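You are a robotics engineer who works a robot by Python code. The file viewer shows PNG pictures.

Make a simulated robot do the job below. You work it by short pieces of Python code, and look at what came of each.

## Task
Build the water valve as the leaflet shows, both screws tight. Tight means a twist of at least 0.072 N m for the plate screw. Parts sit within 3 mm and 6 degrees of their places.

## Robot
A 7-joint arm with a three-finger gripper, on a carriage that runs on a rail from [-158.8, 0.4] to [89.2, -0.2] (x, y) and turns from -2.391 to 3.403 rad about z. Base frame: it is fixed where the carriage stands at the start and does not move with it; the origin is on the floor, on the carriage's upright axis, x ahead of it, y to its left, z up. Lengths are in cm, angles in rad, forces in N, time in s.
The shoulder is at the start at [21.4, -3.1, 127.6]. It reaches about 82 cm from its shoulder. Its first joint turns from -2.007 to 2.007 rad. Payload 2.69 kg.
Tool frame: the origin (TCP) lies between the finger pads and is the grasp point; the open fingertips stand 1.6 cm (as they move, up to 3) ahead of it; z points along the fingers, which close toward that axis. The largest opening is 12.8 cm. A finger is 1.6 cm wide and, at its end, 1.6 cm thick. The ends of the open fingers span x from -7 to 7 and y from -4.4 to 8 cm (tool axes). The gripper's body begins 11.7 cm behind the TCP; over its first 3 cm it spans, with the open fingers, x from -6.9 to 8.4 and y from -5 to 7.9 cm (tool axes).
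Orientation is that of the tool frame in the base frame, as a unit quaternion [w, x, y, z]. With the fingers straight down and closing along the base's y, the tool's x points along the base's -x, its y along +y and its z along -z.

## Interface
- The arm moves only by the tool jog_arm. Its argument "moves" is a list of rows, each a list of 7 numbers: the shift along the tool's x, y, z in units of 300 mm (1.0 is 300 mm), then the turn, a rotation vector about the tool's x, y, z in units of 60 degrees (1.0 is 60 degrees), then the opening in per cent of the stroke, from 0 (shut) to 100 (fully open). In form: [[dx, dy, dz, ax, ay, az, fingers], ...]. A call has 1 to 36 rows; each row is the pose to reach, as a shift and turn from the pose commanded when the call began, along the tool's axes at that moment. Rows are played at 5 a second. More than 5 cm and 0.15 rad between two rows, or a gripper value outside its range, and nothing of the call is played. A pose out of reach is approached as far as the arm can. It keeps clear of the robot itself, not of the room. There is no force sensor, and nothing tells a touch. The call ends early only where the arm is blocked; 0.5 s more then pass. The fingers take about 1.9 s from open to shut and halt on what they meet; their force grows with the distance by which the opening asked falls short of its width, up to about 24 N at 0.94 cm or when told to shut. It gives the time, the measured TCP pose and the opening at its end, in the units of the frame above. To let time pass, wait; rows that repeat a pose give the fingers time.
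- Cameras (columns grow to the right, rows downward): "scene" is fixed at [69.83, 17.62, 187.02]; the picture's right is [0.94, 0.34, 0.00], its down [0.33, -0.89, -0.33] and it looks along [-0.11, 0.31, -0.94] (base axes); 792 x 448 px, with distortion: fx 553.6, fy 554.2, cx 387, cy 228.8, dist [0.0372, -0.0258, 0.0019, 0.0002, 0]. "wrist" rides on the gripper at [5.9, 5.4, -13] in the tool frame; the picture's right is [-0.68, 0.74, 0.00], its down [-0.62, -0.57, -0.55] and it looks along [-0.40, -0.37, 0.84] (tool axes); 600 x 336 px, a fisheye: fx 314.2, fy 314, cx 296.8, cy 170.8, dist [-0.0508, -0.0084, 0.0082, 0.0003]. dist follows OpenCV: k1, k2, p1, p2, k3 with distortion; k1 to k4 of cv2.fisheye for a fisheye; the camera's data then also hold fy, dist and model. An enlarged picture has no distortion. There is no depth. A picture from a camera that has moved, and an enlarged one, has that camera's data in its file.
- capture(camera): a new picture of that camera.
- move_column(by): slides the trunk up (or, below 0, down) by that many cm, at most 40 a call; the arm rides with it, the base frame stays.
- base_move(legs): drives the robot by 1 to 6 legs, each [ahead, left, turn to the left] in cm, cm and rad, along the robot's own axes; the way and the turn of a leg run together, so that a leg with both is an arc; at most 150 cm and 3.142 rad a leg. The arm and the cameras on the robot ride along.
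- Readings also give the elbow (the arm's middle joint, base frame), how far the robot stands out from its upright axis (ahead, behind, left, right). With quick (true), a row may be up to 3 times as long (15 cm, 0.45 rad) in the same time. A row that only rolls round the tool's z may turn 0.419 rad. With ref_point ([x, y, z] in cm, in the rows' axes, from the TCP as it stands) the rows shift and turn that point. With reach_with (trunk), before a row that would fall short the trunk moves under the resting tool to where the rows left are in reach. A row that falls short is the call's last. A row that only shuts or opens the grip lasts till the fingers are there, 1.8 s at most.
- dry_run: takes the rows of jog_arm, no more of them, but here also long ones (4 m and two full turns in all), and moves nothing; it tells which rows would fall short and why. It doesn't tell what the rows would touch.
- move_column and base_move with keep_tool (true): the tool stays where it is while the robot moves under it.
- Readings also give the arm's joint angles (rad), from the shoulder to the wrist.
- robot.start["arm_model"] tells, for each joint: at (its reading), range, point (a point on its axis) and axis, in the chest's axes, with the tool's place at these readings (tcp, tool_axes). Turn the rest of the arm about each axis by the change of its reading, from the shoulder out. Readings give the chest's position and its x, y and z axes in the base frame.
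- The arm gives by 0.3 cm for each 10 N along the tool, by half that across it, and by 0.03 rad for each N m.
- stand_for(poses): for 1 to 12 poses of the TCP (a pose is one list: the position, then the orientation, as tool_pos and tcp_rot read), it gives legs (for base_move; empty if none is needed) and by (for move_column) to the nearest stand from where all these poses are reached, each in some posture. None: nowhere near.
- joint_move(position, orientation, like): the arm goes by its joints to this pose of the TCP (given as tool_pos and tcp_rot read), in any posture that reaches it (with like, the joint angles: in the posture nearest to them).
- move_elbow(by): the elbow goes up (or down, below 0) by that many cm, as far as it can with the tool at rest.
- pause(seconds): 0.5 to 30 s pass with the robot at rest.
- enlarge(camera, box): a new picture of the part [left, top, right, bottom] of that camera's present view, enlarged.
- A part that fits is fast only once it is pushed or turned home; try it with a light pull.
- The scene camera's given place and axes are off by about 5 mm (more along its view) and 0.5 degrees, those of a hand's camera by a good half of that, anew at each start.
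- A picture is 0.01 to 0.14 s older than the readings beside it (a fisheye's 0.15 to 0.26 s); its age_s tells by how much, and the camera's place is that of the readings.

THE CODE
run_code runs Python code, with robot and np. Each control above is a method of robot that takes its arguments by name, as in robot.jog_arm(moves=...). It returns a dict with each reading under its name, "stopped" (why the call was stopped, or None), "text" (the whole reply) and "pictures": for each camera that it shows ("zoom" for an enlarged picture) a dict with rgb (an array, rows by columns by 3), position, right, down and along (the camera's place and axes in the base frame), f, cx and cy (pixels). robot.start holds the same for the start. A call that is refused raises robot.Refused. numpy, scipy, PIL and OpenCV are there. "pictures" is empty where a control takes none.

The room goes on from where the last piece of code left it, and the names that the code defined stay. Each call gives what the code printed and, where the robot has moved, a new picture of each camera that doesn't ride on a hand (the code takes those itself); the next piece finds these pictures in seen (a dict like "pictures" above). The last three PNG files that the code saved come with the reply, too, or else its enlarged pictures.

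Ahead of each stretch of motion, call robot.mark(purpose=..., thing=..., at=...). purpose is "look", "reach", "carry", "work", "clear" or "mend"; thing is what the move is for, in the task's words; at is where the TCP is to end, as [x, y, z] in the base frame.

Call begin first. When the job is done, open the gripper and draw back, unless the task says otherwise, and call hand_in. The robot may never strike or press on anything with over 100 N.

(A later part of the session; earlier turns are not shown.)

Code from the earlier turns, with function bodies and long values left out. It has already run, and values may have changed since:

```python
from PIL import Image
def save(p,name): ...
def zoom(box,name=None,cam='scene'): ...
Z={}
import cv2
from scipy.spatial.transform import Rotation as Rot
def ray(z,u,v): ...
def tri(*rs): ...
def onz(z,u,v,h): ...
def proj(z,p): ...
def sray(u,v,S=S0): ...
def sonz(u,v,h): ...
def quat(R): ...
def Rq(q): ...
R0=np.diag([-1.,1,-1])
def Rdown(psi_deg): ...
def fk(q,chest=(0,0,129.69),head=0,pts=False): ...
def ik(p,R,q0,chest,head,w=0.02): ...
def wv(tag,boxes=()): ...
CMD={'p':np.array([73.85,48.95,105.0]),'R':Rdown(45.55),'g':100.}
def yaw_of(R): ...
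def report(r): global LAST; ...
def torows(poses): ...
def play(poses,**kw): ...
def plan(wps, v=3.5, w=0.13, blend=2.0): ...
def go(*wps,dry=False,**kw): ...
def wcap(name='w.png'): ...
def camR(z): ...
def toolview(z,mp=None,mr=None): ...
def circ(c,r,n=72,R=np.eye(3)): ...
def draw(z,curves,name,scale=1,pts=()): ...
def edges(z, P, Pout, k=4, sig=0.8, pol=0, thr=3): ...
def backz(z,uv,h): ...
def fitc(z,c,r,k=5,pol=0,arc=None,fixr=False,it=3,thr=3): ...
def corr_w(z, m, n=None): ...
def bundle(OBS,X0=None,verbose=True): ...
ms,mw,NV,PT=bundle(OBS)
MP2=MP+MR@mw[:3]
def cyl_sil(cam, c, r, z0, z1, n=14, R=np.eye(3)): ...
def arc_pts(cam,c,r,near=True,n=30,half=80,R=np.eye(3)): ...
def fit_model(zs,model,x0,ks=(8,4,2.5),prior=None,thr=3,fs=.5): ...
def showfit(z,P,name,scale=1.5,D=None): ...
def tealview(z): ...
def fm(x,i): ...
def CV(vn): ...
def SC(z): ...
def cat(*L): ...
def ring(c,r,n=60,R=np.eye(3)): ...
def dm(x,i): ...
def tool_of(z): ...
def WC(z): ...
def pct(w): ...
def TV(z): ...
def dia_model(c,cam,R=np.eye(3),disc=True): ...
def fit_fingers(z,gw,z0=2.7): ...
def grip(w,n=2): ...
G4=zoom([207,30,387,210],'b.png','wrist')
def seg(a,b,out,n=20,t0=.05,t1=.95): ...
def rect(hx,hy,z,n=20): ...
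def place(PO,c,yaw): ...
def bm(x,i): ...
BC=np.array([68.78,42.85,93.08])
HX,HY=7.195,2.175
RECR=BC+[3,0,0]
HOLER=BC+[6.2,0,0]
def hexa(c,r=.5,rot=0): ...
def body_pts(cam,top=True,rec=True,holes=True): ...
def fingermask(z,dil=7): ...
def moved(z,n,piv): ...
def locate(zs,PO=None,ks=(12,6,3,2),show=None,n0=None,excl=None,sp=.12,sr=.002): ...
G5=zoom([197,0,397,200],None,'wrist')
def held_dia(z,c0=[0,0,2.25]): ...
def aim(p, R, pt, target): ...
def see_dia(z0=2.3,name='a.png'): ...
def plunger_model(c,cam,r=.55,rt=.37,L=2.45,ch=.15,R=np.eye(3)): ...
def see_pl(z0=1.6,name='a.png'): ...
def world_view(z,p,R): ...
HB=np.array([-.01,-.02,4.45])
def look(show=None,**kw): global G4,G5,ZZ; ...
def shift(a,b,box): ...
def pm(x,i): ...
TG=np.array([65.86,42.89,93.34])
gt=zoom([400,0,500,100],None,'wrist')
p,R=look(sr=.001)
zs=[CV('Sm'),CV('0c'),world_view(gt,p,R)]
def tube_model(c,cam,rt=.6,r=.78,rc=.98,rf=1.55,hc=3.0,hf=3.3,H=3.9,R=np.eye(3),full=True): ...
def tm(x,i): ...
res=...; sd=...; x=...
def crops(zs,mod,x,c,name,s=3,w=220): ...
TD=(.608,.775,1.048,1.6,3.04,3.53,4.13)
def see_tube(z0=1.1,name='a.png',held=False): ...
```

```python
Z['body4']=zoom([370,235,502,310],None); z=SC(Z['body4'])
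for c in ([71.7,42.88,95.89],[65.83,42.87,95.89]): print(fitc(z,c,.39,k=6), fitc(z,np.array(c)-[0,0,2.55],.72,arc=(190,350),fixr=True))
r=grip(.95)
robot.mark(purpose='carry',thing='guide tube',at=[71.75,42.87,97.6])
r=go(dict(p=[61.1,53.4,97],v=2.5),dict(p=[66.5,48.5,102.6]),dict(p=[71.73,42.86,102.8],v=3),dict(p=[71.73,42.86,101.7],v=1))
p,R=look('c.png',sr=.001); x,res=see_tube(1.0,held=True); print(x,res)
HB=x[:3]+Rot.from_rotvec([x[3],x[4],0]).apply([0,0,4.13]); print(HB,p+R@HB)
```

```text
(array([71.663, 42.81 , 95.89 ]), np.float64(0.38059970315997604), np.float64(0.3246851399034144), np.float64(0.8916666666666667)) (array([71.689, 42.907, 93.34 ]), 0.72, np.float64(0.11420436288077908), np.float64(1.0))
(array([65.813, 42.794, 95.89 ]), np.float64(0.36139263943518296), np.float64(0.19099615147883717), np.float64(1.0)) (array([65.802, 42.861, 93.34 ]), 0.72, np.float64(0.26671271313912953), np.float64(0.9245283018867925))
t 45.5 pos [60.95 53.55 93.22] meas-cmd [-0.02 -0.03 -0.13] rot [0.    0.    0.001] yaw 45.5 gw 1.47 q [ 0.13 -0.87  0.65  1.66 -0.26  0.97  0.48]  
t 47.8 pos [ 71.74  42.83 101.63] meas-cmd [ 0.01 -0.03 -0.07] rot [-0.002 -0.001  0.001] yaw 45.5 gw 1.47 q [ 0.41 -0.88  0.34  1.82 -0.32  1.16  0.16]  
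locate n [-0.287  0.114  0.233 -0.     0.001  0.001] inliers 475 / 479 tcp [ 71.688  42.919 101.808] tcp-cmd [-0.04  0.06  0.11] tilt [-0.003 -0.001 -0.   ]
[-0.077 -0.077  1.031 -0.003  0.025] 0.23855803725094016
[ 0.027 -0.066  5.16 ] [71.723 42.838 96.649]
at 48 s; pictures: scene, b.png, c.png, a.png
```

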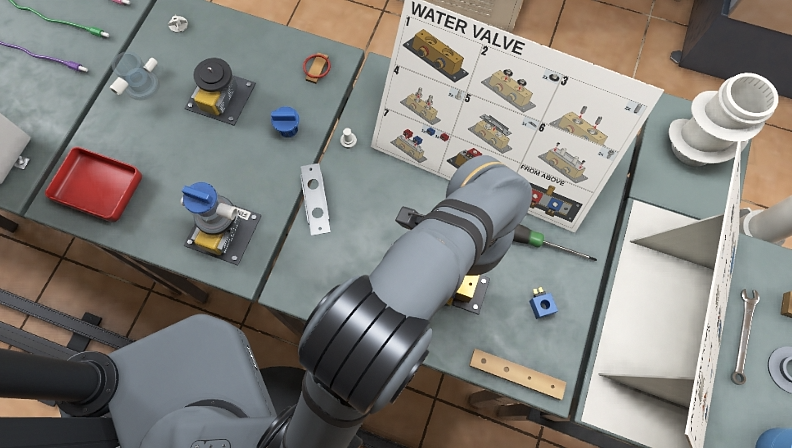

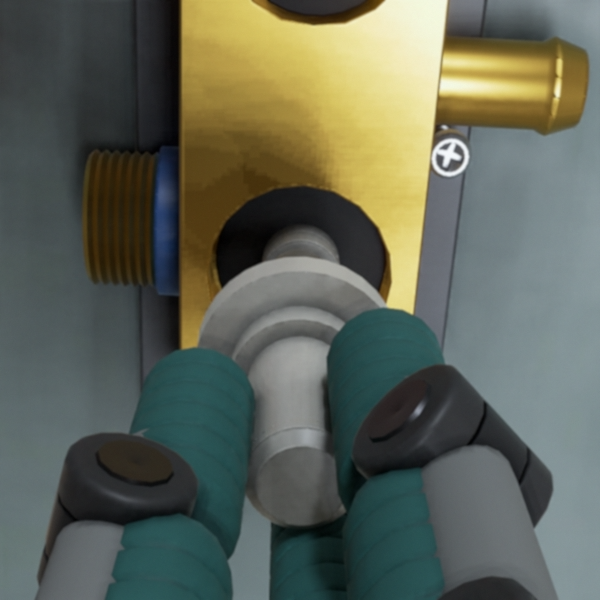

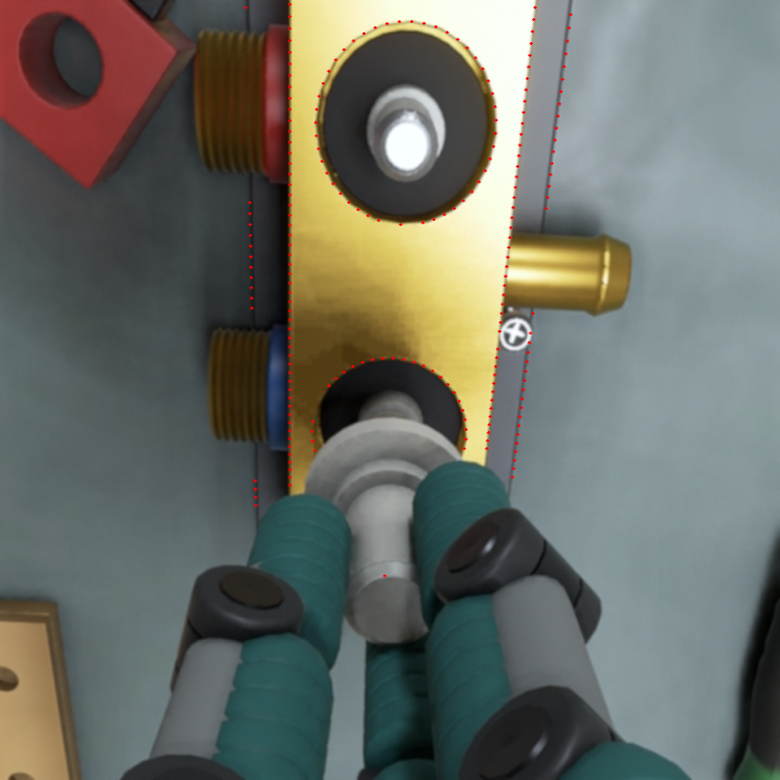

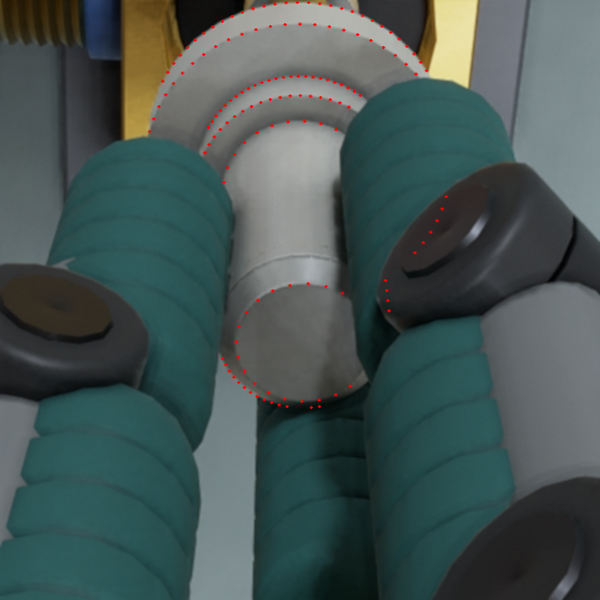

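```python
r=go(dict(p=aim(p,R,HB,[71.72,42.86,93.35]),v=.6),blend=1)
p,R=look(sr=.001); x,res=see_tube(1.03,held=True); print(x,res)
HB=x[:3]+Rot.from_rotvec([x[3],x[4],0]).apply([0,0,4.13]); print(HB,p+R@HB)
```

```text
t 49.4 pos [71.69 42.86 98.48] meas-cmd [-0.04 -0.02  0.08] rot [0.    0.    0.001] yaw 45.5 gw 1.47 q [ 0.42 -0.9   0.39  1.88 -0.27  1.02  0.21]  
locate n [-0.268  0.11   0.141 -0.002  0.001  0.   ] inliers 370 / 383 tcp [71.643 42.87  98.615] tcp-cmd [-0.08 -0.01  0.21] tilt [-0.003 -0.001  0.   ]
[-0.12  -0.131  1.16  -0.01   0.029] 0.36002771557391694
[-0.001 -0.091  5.288] [71.715 42.794 93.327]
at 49 s; pictures: scene, b.png, a.png
```

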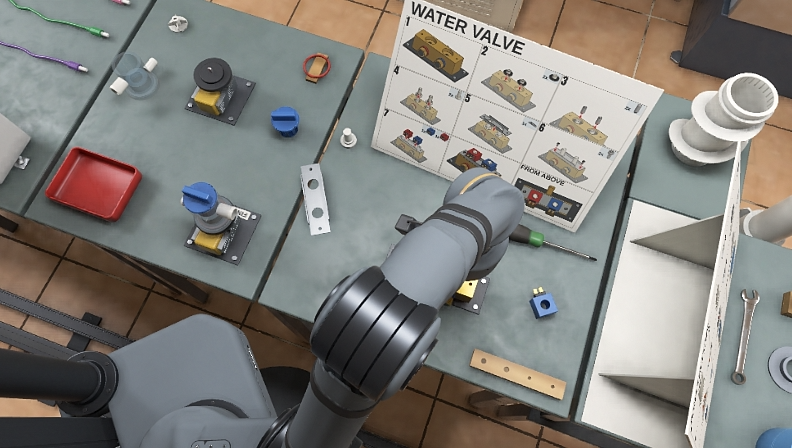

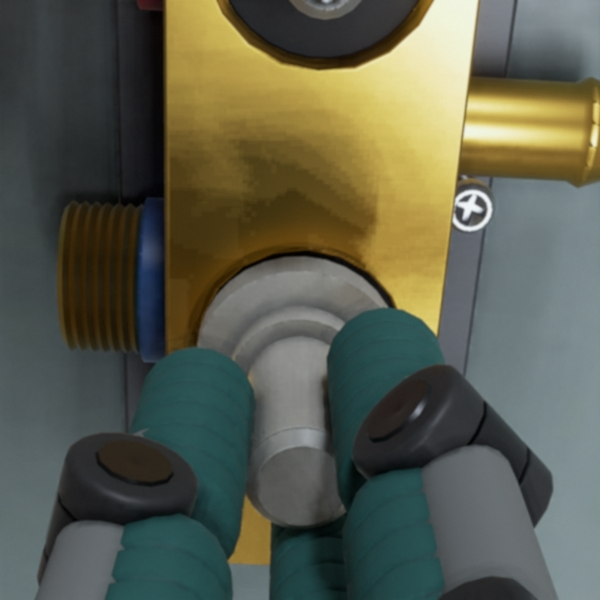

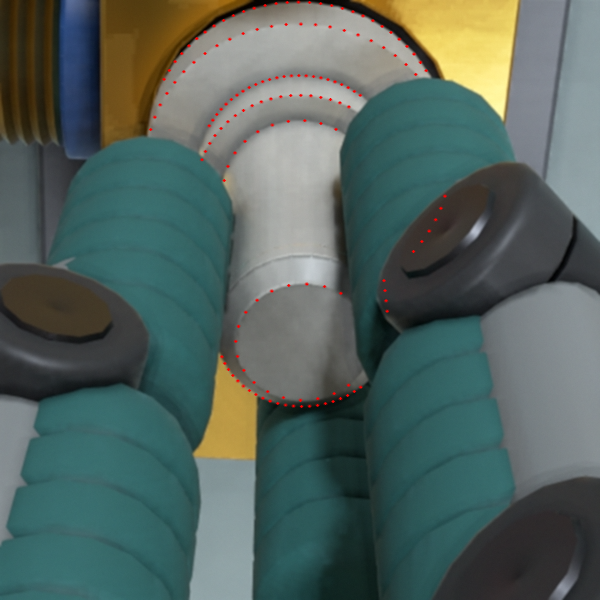

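```python
g0=zoom([247,70,347,170],None,'wrist')
a=CMD['p']+[.12,.08,0]
r=go(dict(p=a,n=1),dict(p=a+[-.01,0,-.95],v=.3),blend=.3)
p,R=look(sr=.001); g=zoom([247,70,347,170],'a.png','wrist'); print(p+R@HB,'tube shift',shift(g0,g,(255,380,335,500)))
```

```text
t 50.9 pos [71.65 42.89 98.19] meas-cmd [-0.19 -0.07  0.74] rot [ 0.006 -0.004 -0.001] yaw 45.4 gw 1.54 q [ 0.42 -0.9   0.4   1.88 -0.26  1.    0.22]  
locate n [-0.057  0.086  0.191 -0.     0.001 -0.001] inliers 365 / 372 tcp [71.685 42.91  98.326] tcp-cmd [-0.15 -0.05  0.88] tilt [ 0.004 -0.003  0.   ]
[71.769 42.87  93.039] tube shift (array([0.72, 8.26]), 0.992)
at 51 s; pictures: scene, b.png, a.png
```

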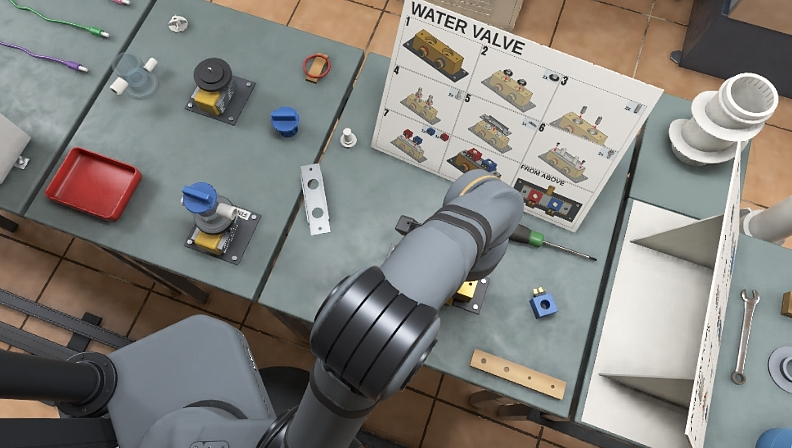

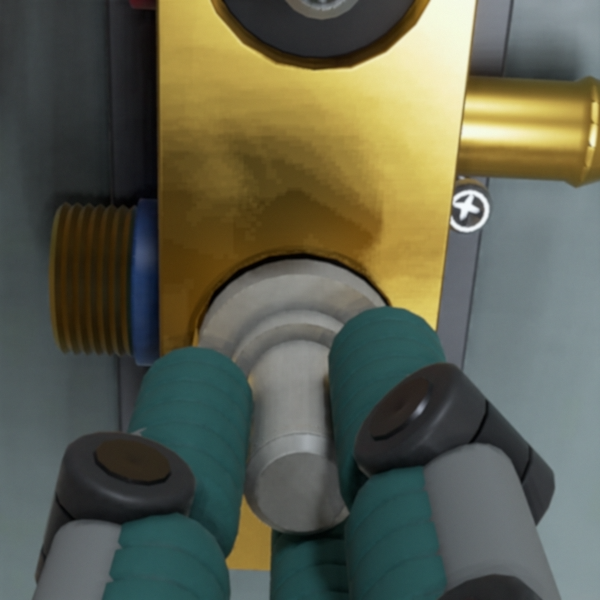

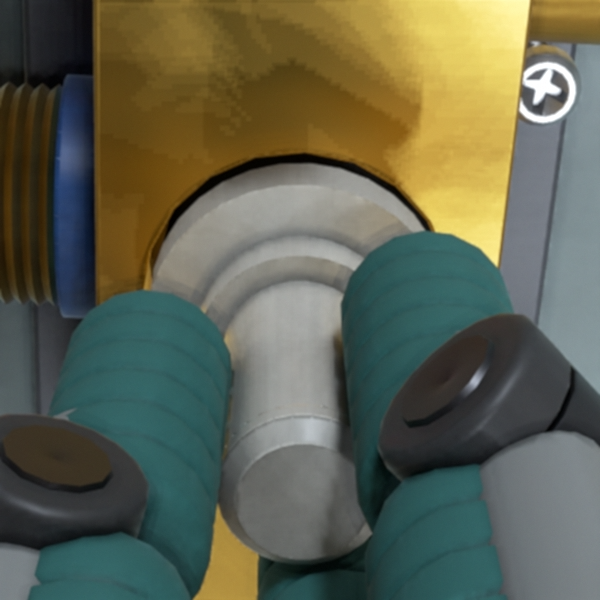

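```python
def fit_tube_world(g,p,R,z0,c0,name='a.png'):
    wvw=world_view(g,p,R); cam=wvw['position']
    top=np.array([c0[0],c0[1],z0+4.13]); P,O=tube_model(top,cam,*TD,R=R0); m=fingermask(g,5); uv=np.clip(proj(wvw,P).round().astype(int),0,599); k=~m[uv[:,1],uv[:,0]]
    def mod(x,i):
        Rt=Rot.from_rotvec([x[3],x[4],0]).as_matrix()@R0
        P,O=tube_model(x[:3]-Rt[:,2]*4.13,cam,*TD,R=Rt); return P[k],O[k]
    x,sd,res,D=fit_model([wvw],mod,[c0[0],c0[1],z0,0,0],ks=(10,5,3,2),prior=[1,1,.002,.1,.1]); showfit(wvw,mod(x,0)[0],name,1.3); return x,res
for z0 in (93.08,93.34): print(fit_tube_world(g,p,R,z0,[71.7,42.85]))
gs=zoom([425,250,491,287],'b.png')
```

```text
(array([71.77 , 42.795, 93.08 , -0.003, -0.023]), 0.35897989582550105)
(array([71.712, 42.867, 93.34 , -0.012,  0.017]), 0.2420829561053204)
at 51 s; pictures: a.png, b.png
```

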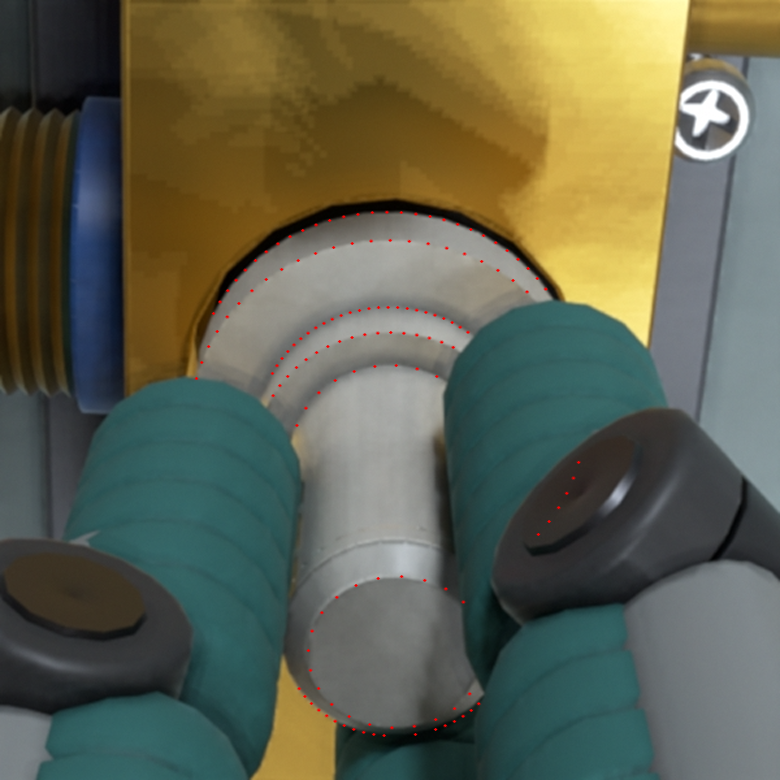

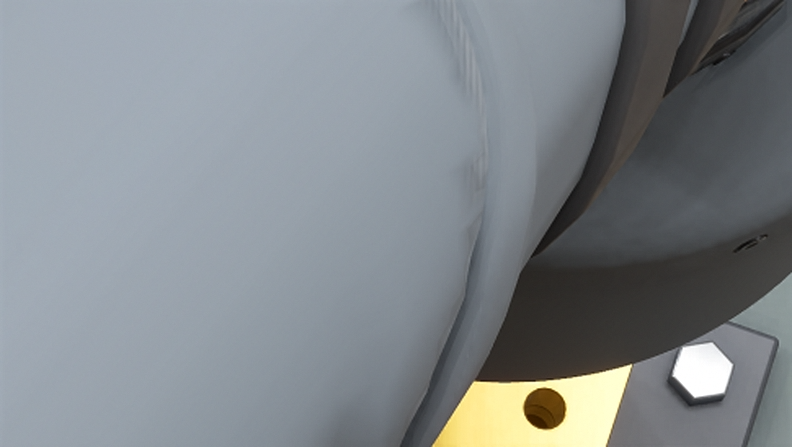

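```python
robot.mark(purpose='mend',thing='guide tube',at=[71.7,42.9,98.2])
a=CMD['p']+[-.10,-.03,.70]
r=play([(CMD['p']+[-.05,-.015,.4],CMD['R'],CMD['g']),(a,CMD['R'],CMD['g']),(a,CMD['R'],pct(2.3)),(a,CMD['R'],pct(2.3))])
p,R=look(sr=.001); g=zoom([247,70,347,170],'c.png','wrist')
```

```text
t 51.9 pos [71.64 42.96 98.16] meas-cmd [-0.1   0.03  0.01] rot [ 0.003 -0.001 -0.001] yaw 45.4 gw 2.36 q [ 0.42 -0.9   0.4   1.88 -0.27  1.    0.22]  
locate n [-0.124  0.006  0.037  0.     0.     0.001] inliers 275 / 285 tcp [71.86  42.92  98.209] tcp-cmd [ 0.12 -0.01  0.06] tilt [ 0.    -0.002 -0.002]
at 52 s; pictures: scene, b.png, c.png
```

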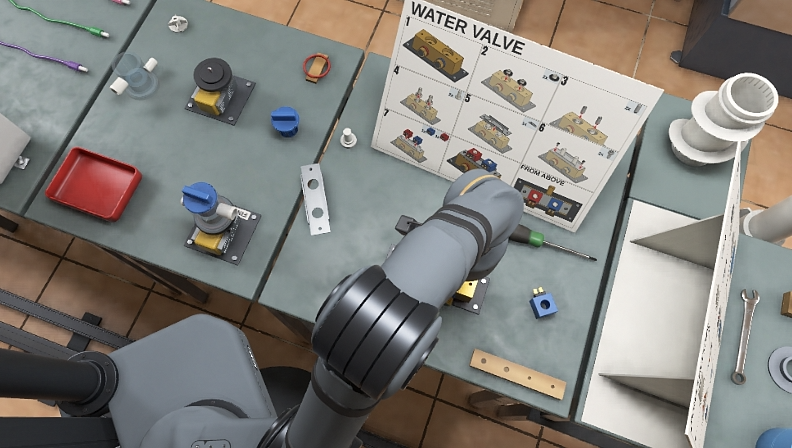

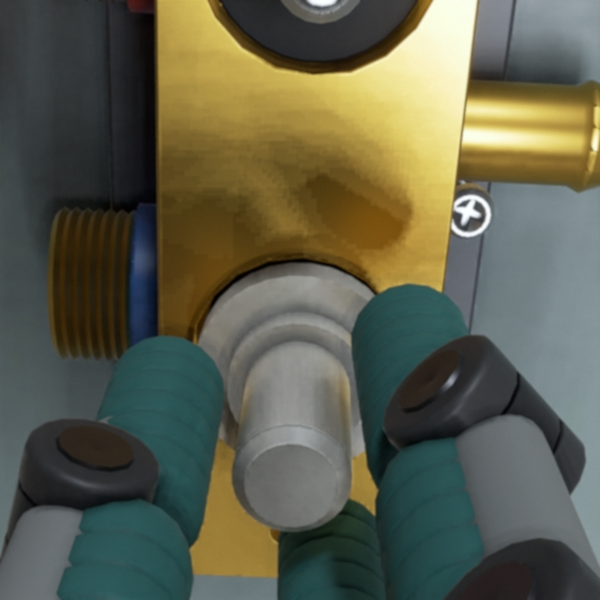

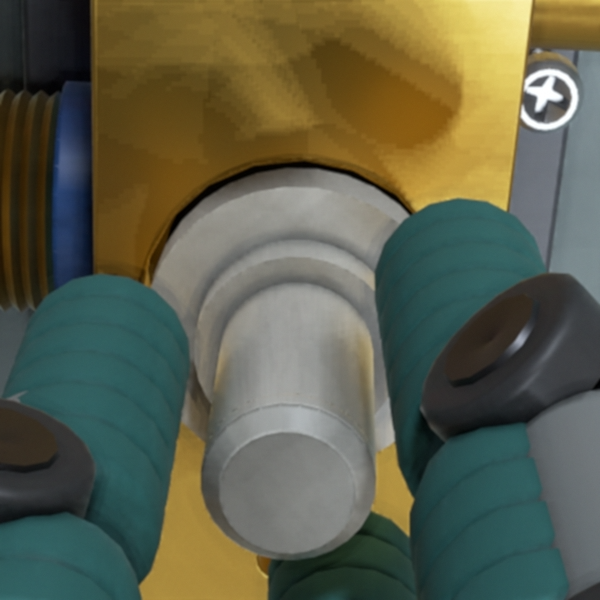

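```python
def fit_tube_world(g,p,R,x0,name='a.png',pz=.002):
    wvw=world_view(g,p,R); cam=wvw['position']
    def full(x):
        Rt=Rot.from_rotvec([x[3],x[4],0]).as_matrix()@R0
        return tube_model(x[:3]-Rt[:,2]*4.13,cam,*TD,R=Rt)
    P,O=full(np.array(x0)); m=fingermask(g,5); uv=np.clip(proj(wvw,P).round().astype(int),0,599); k=~m[uv[:,1],uv[:,0]]
    def mod(x,i):
        P,O=full(x); return P[k],O[k]
    x,sd,res,D=fit_model([wvw],mod,x0,ks=(10,5,3,2),prior=[1,1,pz,.1,.1]); showfit(wvw,mod(x,0)[0],name,1.3); return x,res
p,R,_=locate([G5,G4,g],sr=.001,PO=body_pts(p+R@MP2,holes=False))
for z0 in (93.08,93.34): print(fit_tube_world(g,p,R,[71.72,42.85,z0,.04,0]))
print(fit_tube_world(g,p,R,[71.72,42.85,93.25,.04,0],pz=1))
```

```text
locate n [-0.094  0.027 -0.092  0.     0.     0.001] inliers 222 / 229 tcp [71.888 42.942 98.079] tcp-cmd [ 0.15  0.01 -0.07] tilt [ 0.    -0.002 -0.002]
(array([71.725, 42.942, 93.08 ,  0.046,  0.035]), 0.4037581694926596)
(array([71.742, 42.893, 93.34 ,  0.027,  0.003]), 0.34746520038430384)
(array([71.741, 42.894, 93.297,  0.027,  0.01 ]), 0.3684847548799566)
at 52 s; pictures: a.png
```

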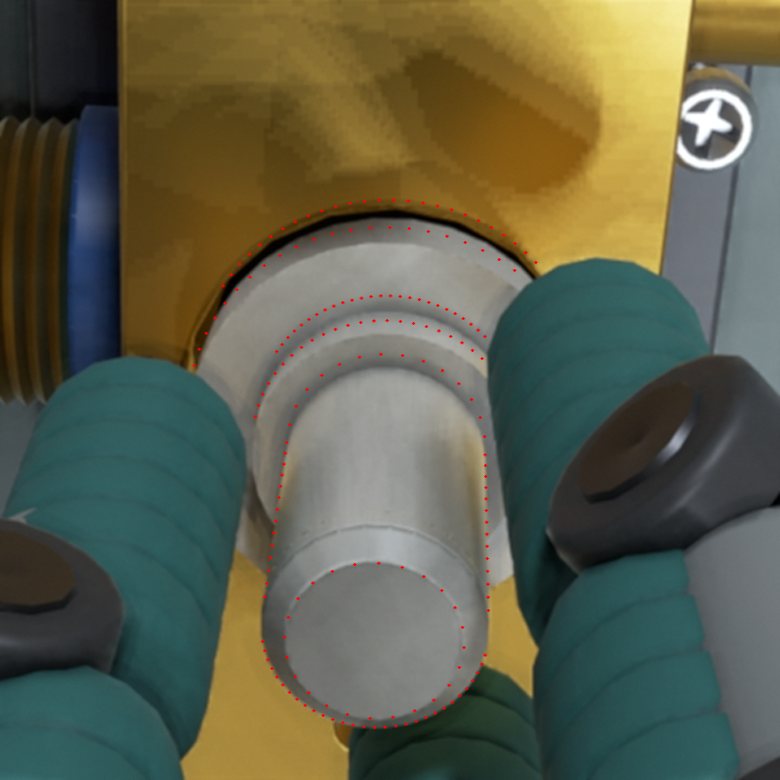

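```python
def multi_tube(g,p,R,c,name='a.png'):
    wvw=world_view(g,p,R); cam=wvw['position']; m=fingermask(g,5); out=[]
    def full(x):
        Rt=Rot.from_rotvec([x[3],x[4],0]).as_matrix()@R0
        return tube_model(x[:3]-Rt[:,2]*4.13,cam,*TD,R=Rt)
    for dx in (-.1,0,.1,.2):
      for ty in (-.06,-.03,0,.03):
        x0=np.array([c[0]+dx,c[1],c[2],c[3],ty]); P,O=full(x0); uv=np.clip(proj(wvw,P).round().astype(int),0,599); k=~m[uv[:,1],uv[:,0]]
        def mod(x,i):
            P,O=full(x); return P[k],O[k]
        x,sd,res,D=fit_model([wvw],mod,x0,ks=(8,4,3,2),prior=[1,1,1,.1,.1])
        uv,ok,n=D[0]; e=((proj(wvw,mod(x,0)[0])-uv)*n).sum(1); out.append((int((ok&(abs(e)<.7)).sum()),res,x))
    out.sort(key=lambda a:-a[0]); showfit(wvw,full(out[0][2])[0],name,1.3)
    for o in out[:4]: print(o)
    return out[0][2]
x=multi_tube(g,p,R,[71.74,42.89,93.3,.027])
draw(world_view(g,p,R),[circ(RECR,1.69),BC+np.array([[-HX,-HY,0],[HX,-HY,0],[HX,HY,0],[-HX,HY,0]]),circ(HOLER,.295)],'b.png',1.3)
```

```text
(138, 0.2948499777314626, array([71.955, 42.896, 93.169,  0.027, -0.024]))
(133, 0.28548226555255324, array([71.952, 42.896, 93.179,  0.027, -0.025]))
(124, 0.2889529658750926, array([71.948, 42.895, 93.189,  0.027, -0.025]))
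(124, 0.29022408731343946, array([71.948, 42.895, 93.189,  0.027, -0.025]))
at 52 s; pictures: a.png, b.png
```

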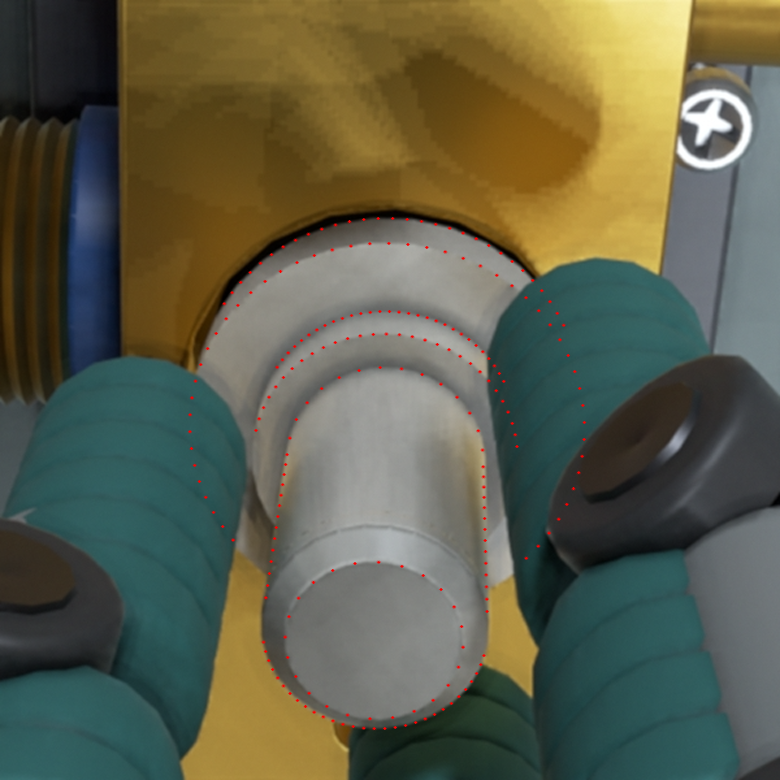

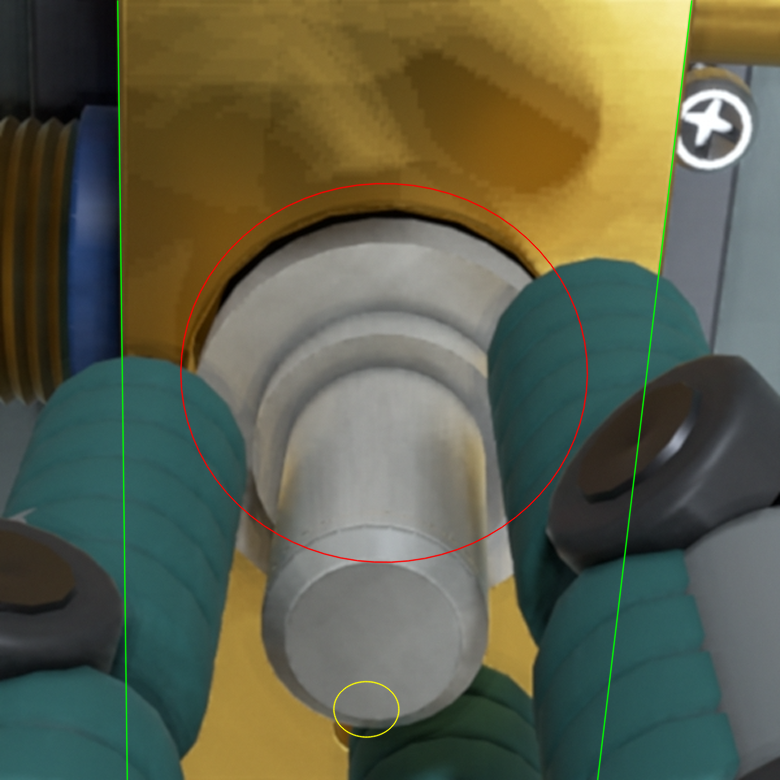

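```python
import io,contextlib
def locate2(zs,show=None,**kw):
    best=None; z0=WC(zs[0]); PO=kw.pop('PO',None) or body_pts(z0['position'])
    ax=R_h=np.array([z0['down'][0],z0['down'][1],0]); ax=ax/np.linalg.norm(ax)
    ax=np.array([1.,0,0])
    for d in (-.45,-.3,-.15,0,.15,.3):
        buf=io.StringIO()
        with contextlib.redirect_stdout(buf): out=locate(zs,PO=PO,n0=np.r_[ax*d,0,0,0],ks=(7,4,2.5,2),**kw)
        s=buf.getvalue(); n=int(s.split('inliers')[1].split('/')[0])
        if best is None or n>best[0]: best=(n,s,out)
    print(best[1].strip())
    if show: showfit(best[2][2][0],PO[0],show,1.3)
    return best[2]
def look(show=None,sr=.001,**kw):
    global G4,G5,ZZ
    G4=zoom([227,40,367,180],'b.png','wrist');G5=zoom([177,10,417,250],None,'wrist'); G6=zoom([247,0,347,100],None,'wrist'); G7=zoom([247,80,347,180],None,'wrist')
    p,R,ZZ=locate2([G5,G4,G6,G7],show=show,sr=sr,**kw); return p,R
p,R=look('a.png')
a=CMD['p']+np.r_[np.array([71.77,42.93])-p[:2],0]; print(a-CMD['p'])
```

```text
locate n [-0.289  0.006 -0.019  0.001  0.001  0.002] inliers 377 / 385 tcp [71.681 42.931 98.145] tcp-cmd [-0.06 -0.   -0.01] tilt [ 0.001 -0.001 -0.001]
[ 0.089 -0.001  0.   ]
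at 52 s; pictures: b.png, a.png
```

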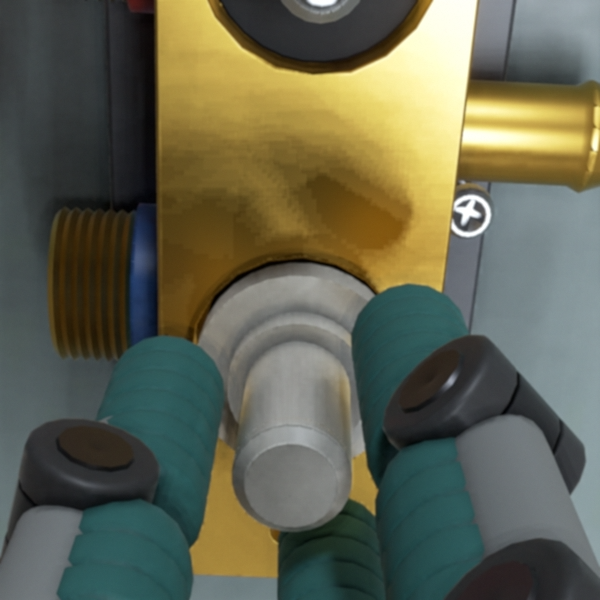

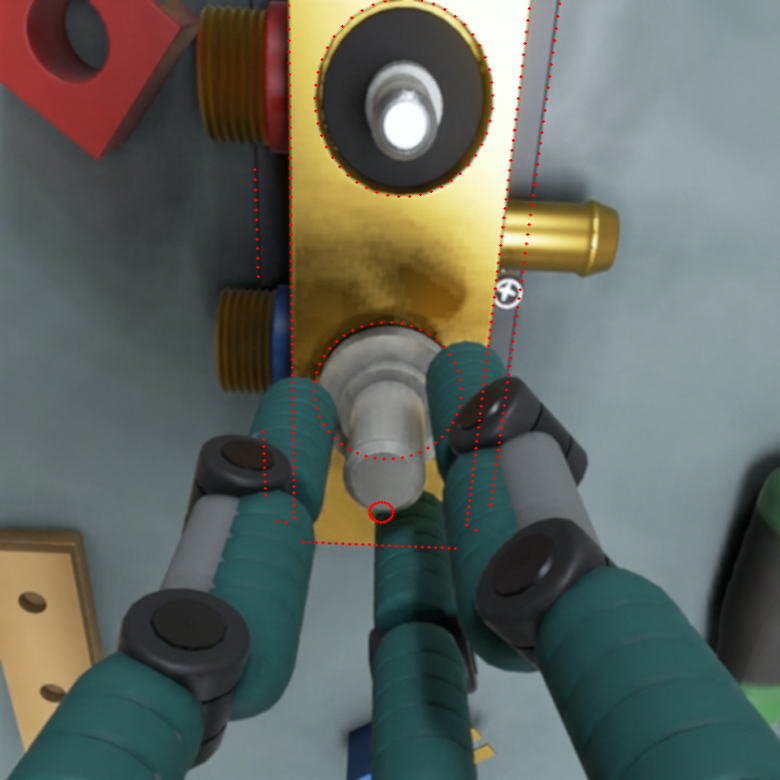

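```python
r=play([(a,CMD['R'],pct(1.8)),(a,CMD['R'],pct(1.15)),(a,CMD['R'],pct(1.15))])
p,R=look(); g0=zoom([247,70,347,170],'c.png','wrist')
x=multi_tube(g0,p,R,[71.7,42.9,93.25,0])
```

```text
t 53.1 pos [71.69 42.96 98.1 ] meas-cmd [-0.14  0.03 -0.05] rot [ 0.003 -0.001 -0.001] yaw 45.4 gw 1.57 q [ 0.42 -0.9   0.4   1.88 -0.27  1.    0.22]  
locate n [-0.18   0.085  0.064  0.     0.001  0.001] inliers 390 / 395 tcp [71.762 42.984 98.189] tcp-cmd [-0.06  0.05  0.04] tilt [ 0.    -0.001 -0.001]
code21:5: RuntimeWarning: invalid value encountered in arccos
  ax=R[:,2]; v=cam-np.asarray(c,float); v=v-ax*(v@ax); D=np.linalg.norm(v); u=v/D; w=np.cross(ax,u); a=np.arccos(r/D)
(117, 0.23623177918820223, array([71.811, 42.931, 93.285, -0.001, -0.017]))
(116, 0.2326799170414887, array([71.811, 42.932, 93.285, -0.001, -0.017]))
(101, 0.2393389887431178, array([71.799, 42.931, 93.324, -0.001, -0.019]))
(101, 0.19731836789462864, array([71.795, 42.931, 93.336, -0.002, -0.02 ]))
at 53 s; pictures: scene, b.png, c.png, a.png
```

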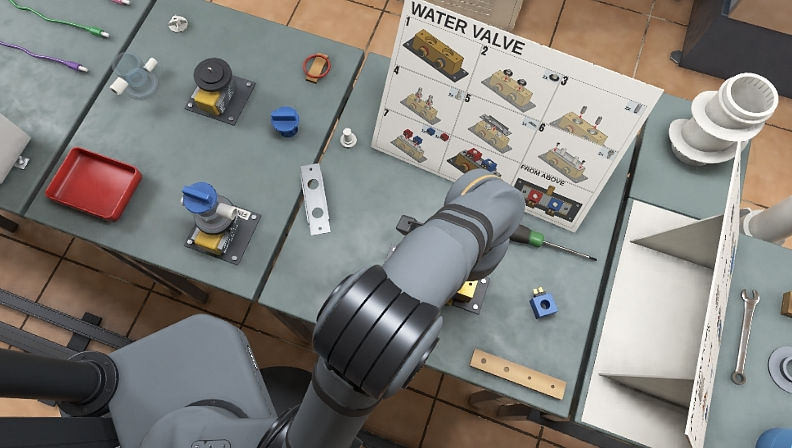

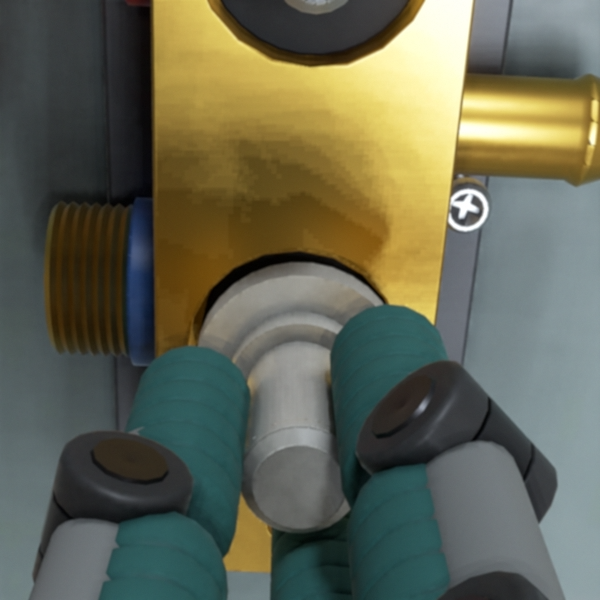

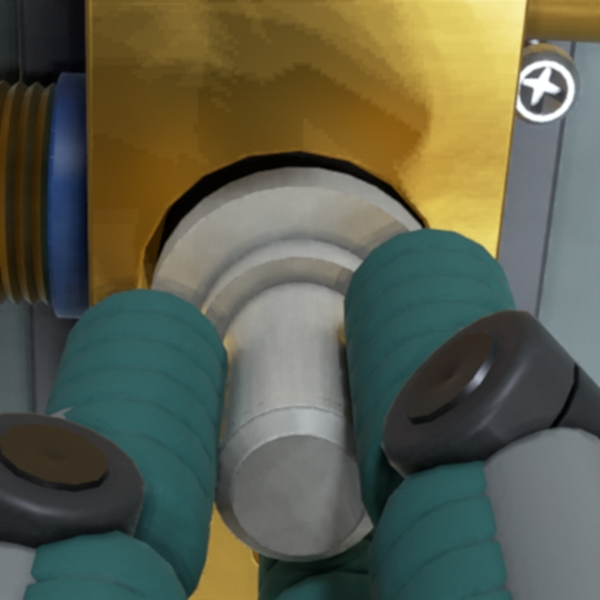

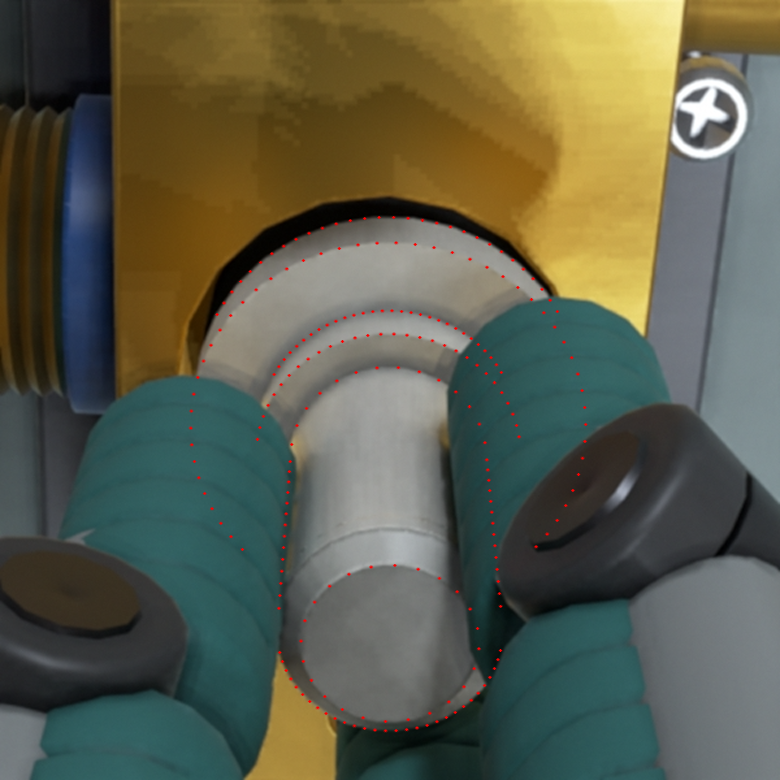

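```python
def probe(d,v=.3,show='c.png'):
    global g0
    r=go(dict(p=CMD['p']+d,v=v),blend=.3)
    g=zoom([247,70,347,170],show,'wrist')
    print('screw head',shift(g0,g,(525,65,575,120)) if False else '', 'port',shift(g0,g,(20,60,110,130)),'rim',shift(g0,g,(190,140,410,165)),'tube',shift(g0,g,(255,380,335,500)))
    g0=g; return r
r=probe(np.array([0,0,-.25]))
```

```text
t 53.7 pos [71.83 42.92 97.88] meas-cmd [ 0.   -0.01 -0.02] rot [ 0.003 -0.001 -0.001] yaw 45.4 gw 1.57 q [ 0.42 -0.9   0.41  1.88 -0.26  0.99  0.22]  
screw head  port (array([-2.43,  2.59]), 0.989) rim (array([-1.  ,  3.24]), 0.992) tube (array([-0.4 ,  0.52]), 0.994)
at 54 s; pictures: scene, c.png
```

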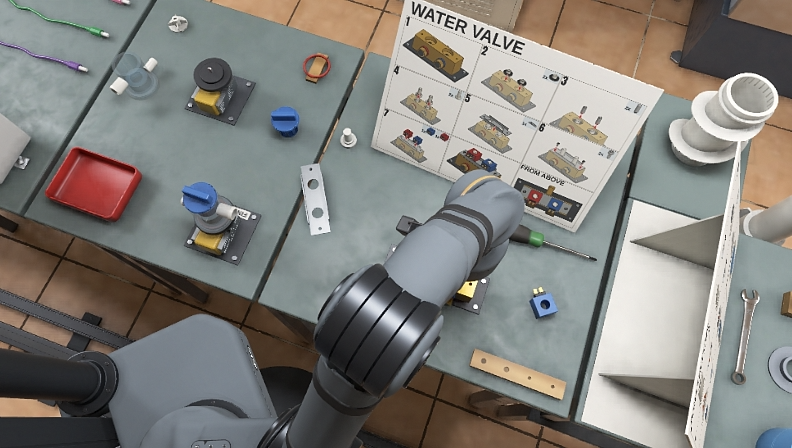

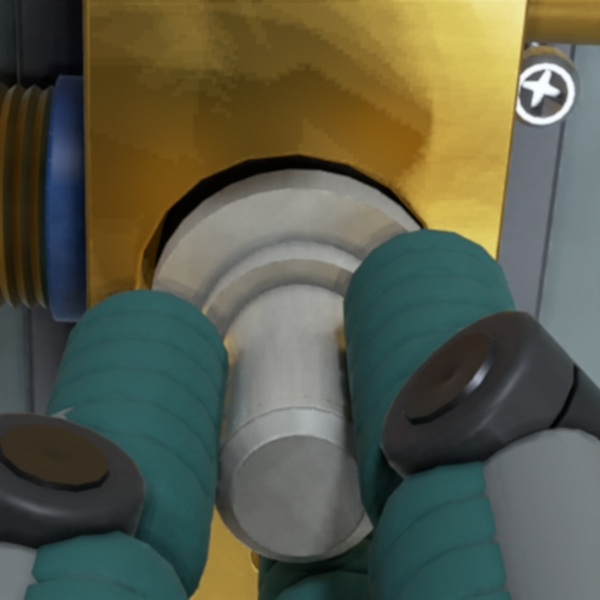

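```python
p,R=look(); g1=zoom([262,85,322,145],None,'wrist'); wvw=world_view(g1,p,R)
im=(255*(wvw['rgb']/255.)**.6).astype(np.uint8)
draw(dict(wvw,rgb=im),[circ([71.69,42.9,92.45],1.59),circ([71.78,42.95,92.45],1.59),circ(RECR,1.69),circ(RECR-[0,0,.95],1.69)],'a.png',1.6)
Image.fromarray(cv2.resize(im[150:400,0:250],None,fx=4,fy=4,interpolation=cv2.INTER_CUBIC)).save('c.png')
print(multi_tube(g0,p,R,[71.7,42.9,93.25,0],'b.png'))
```

```text
locate n [-0.142 -0.036  0.12  -0.     0.     0.002] inliers 393 / 403 tcp [71.777 43.009 97.977] tcp-cmd [-0.05  0.08  0.08] tilt [ 0.001 -0.    -0.001]
(114, 0.2678666138921446, array([71.846, 42.96 , 93.074, -0.   , -0.021]))
(98, 0.20554750639759006, array([71.828, 42.959, 93.129, -0.001, -0.023]))
(97, 0.22105899513829466, array([71.829, 42.959, 93.128, -0.001, -0.023]))
(92, 0.19678850328168346, array([71.785, 42.962, 93.26 ,  0.003, -0.028]))
[71.846 42.96  93.074 -0.    -0.021]
at 54 s; pictures: a.png, c.png, b.png
```

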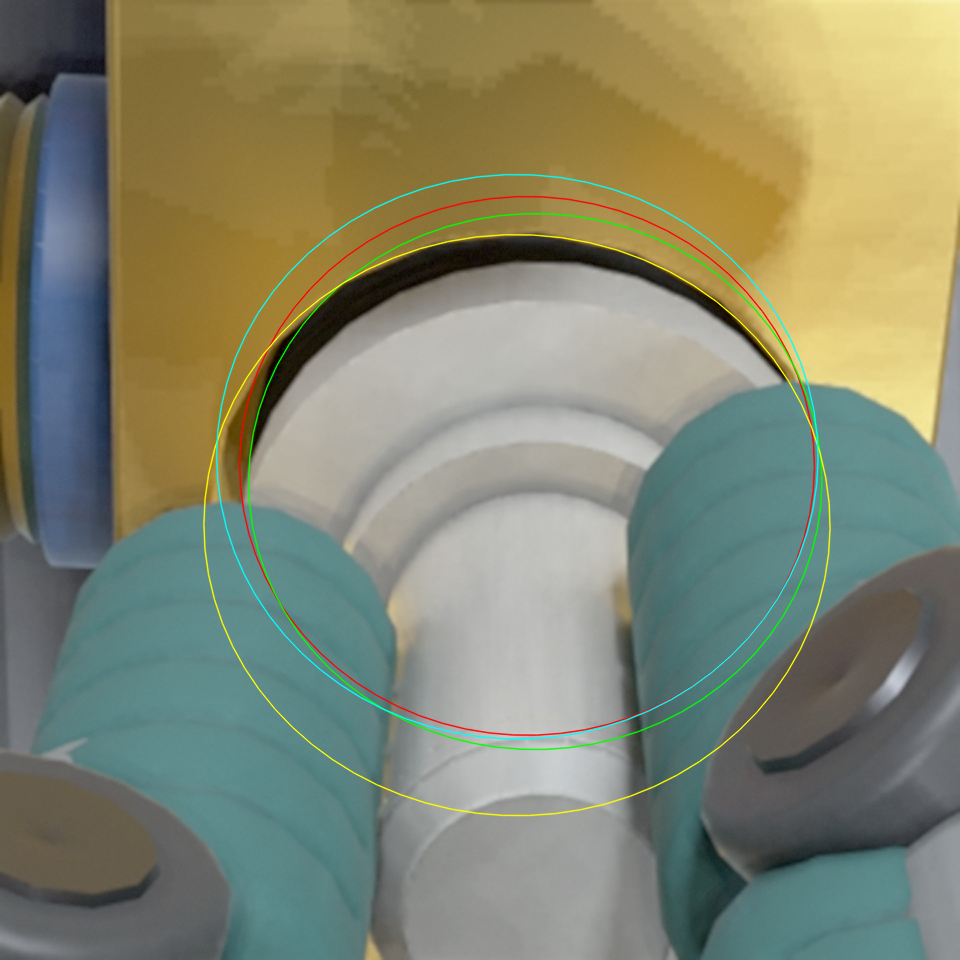

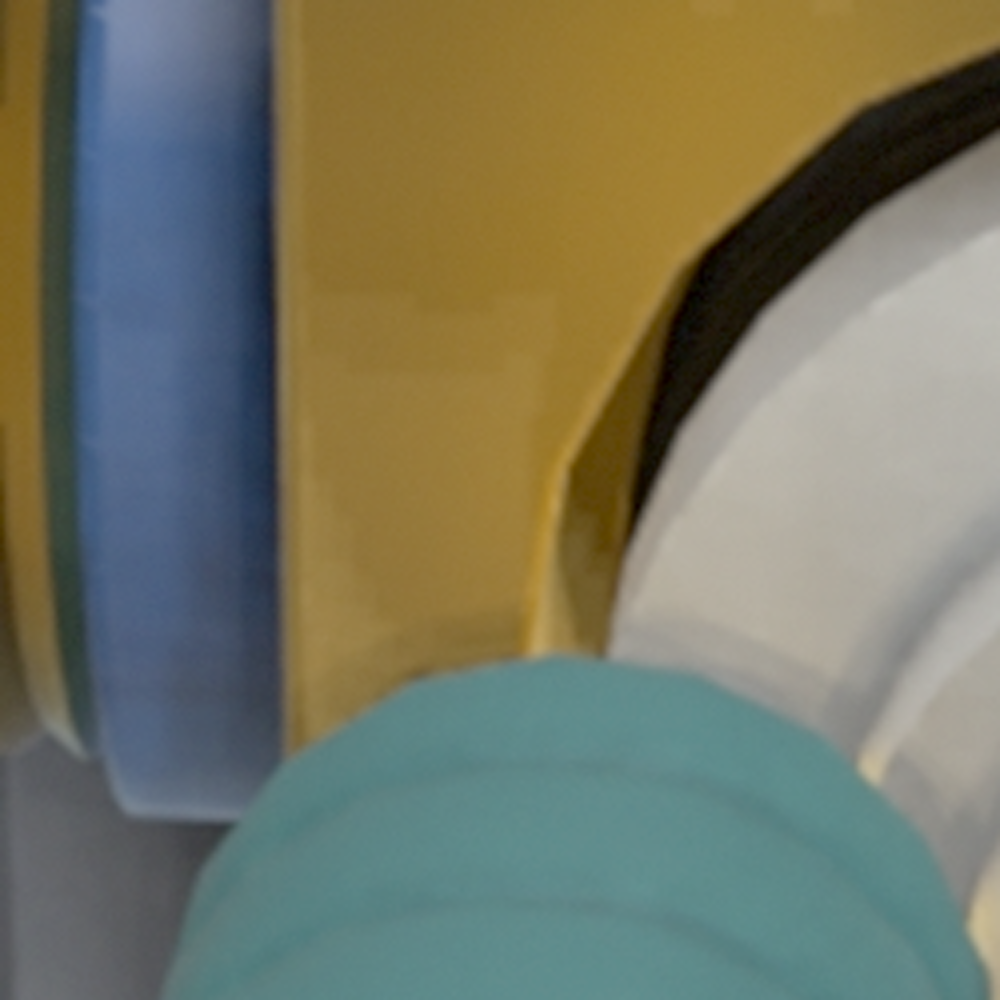

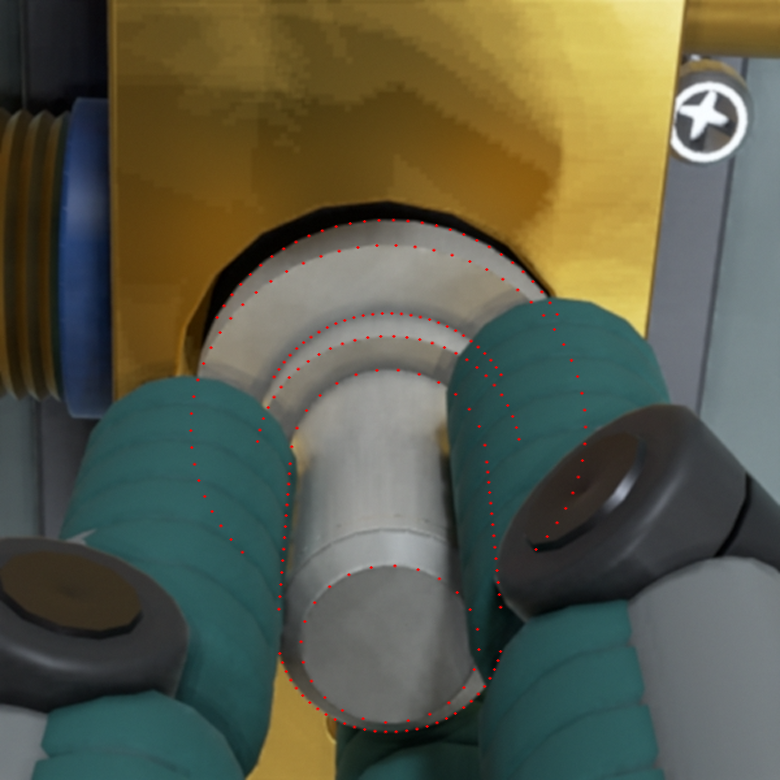

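```python
a=CMD['p']+[-.06,-.12,.04]
r=go(dict(p=a,n=1),dict(p=a+[0,0,-.45],v=.25),blend=.3)
p,R=look(); g=zoom([247,70,347,170],'c.png','wrist'); print('tube',shift(g0,g,(255,380,335,500))); g0=g
```

```text
t 54.8 pos [71.83 42.76 97.55] meas-cmd [ 0.06 -0.05  0.06] rot [ 0.003 -0.001 -0.001] yaw 45.4 gw 1.57 q [ 0.43 -0.9   0.41  1.9  -0.26  0.97  0.23]  
locate n [-0.111  0.077  0.018  0.     0.001  0.   ] inliers 381 / 387 tcp [71.747 42.852 97.588] tcp-cmd [-0.02  0.04  0.1 ] tilt [0.    0.001 0.   ]
tube (array([-0.18,  0.58]), 0.993)
at 55 s; pictures: scene, b.png, c.png
```

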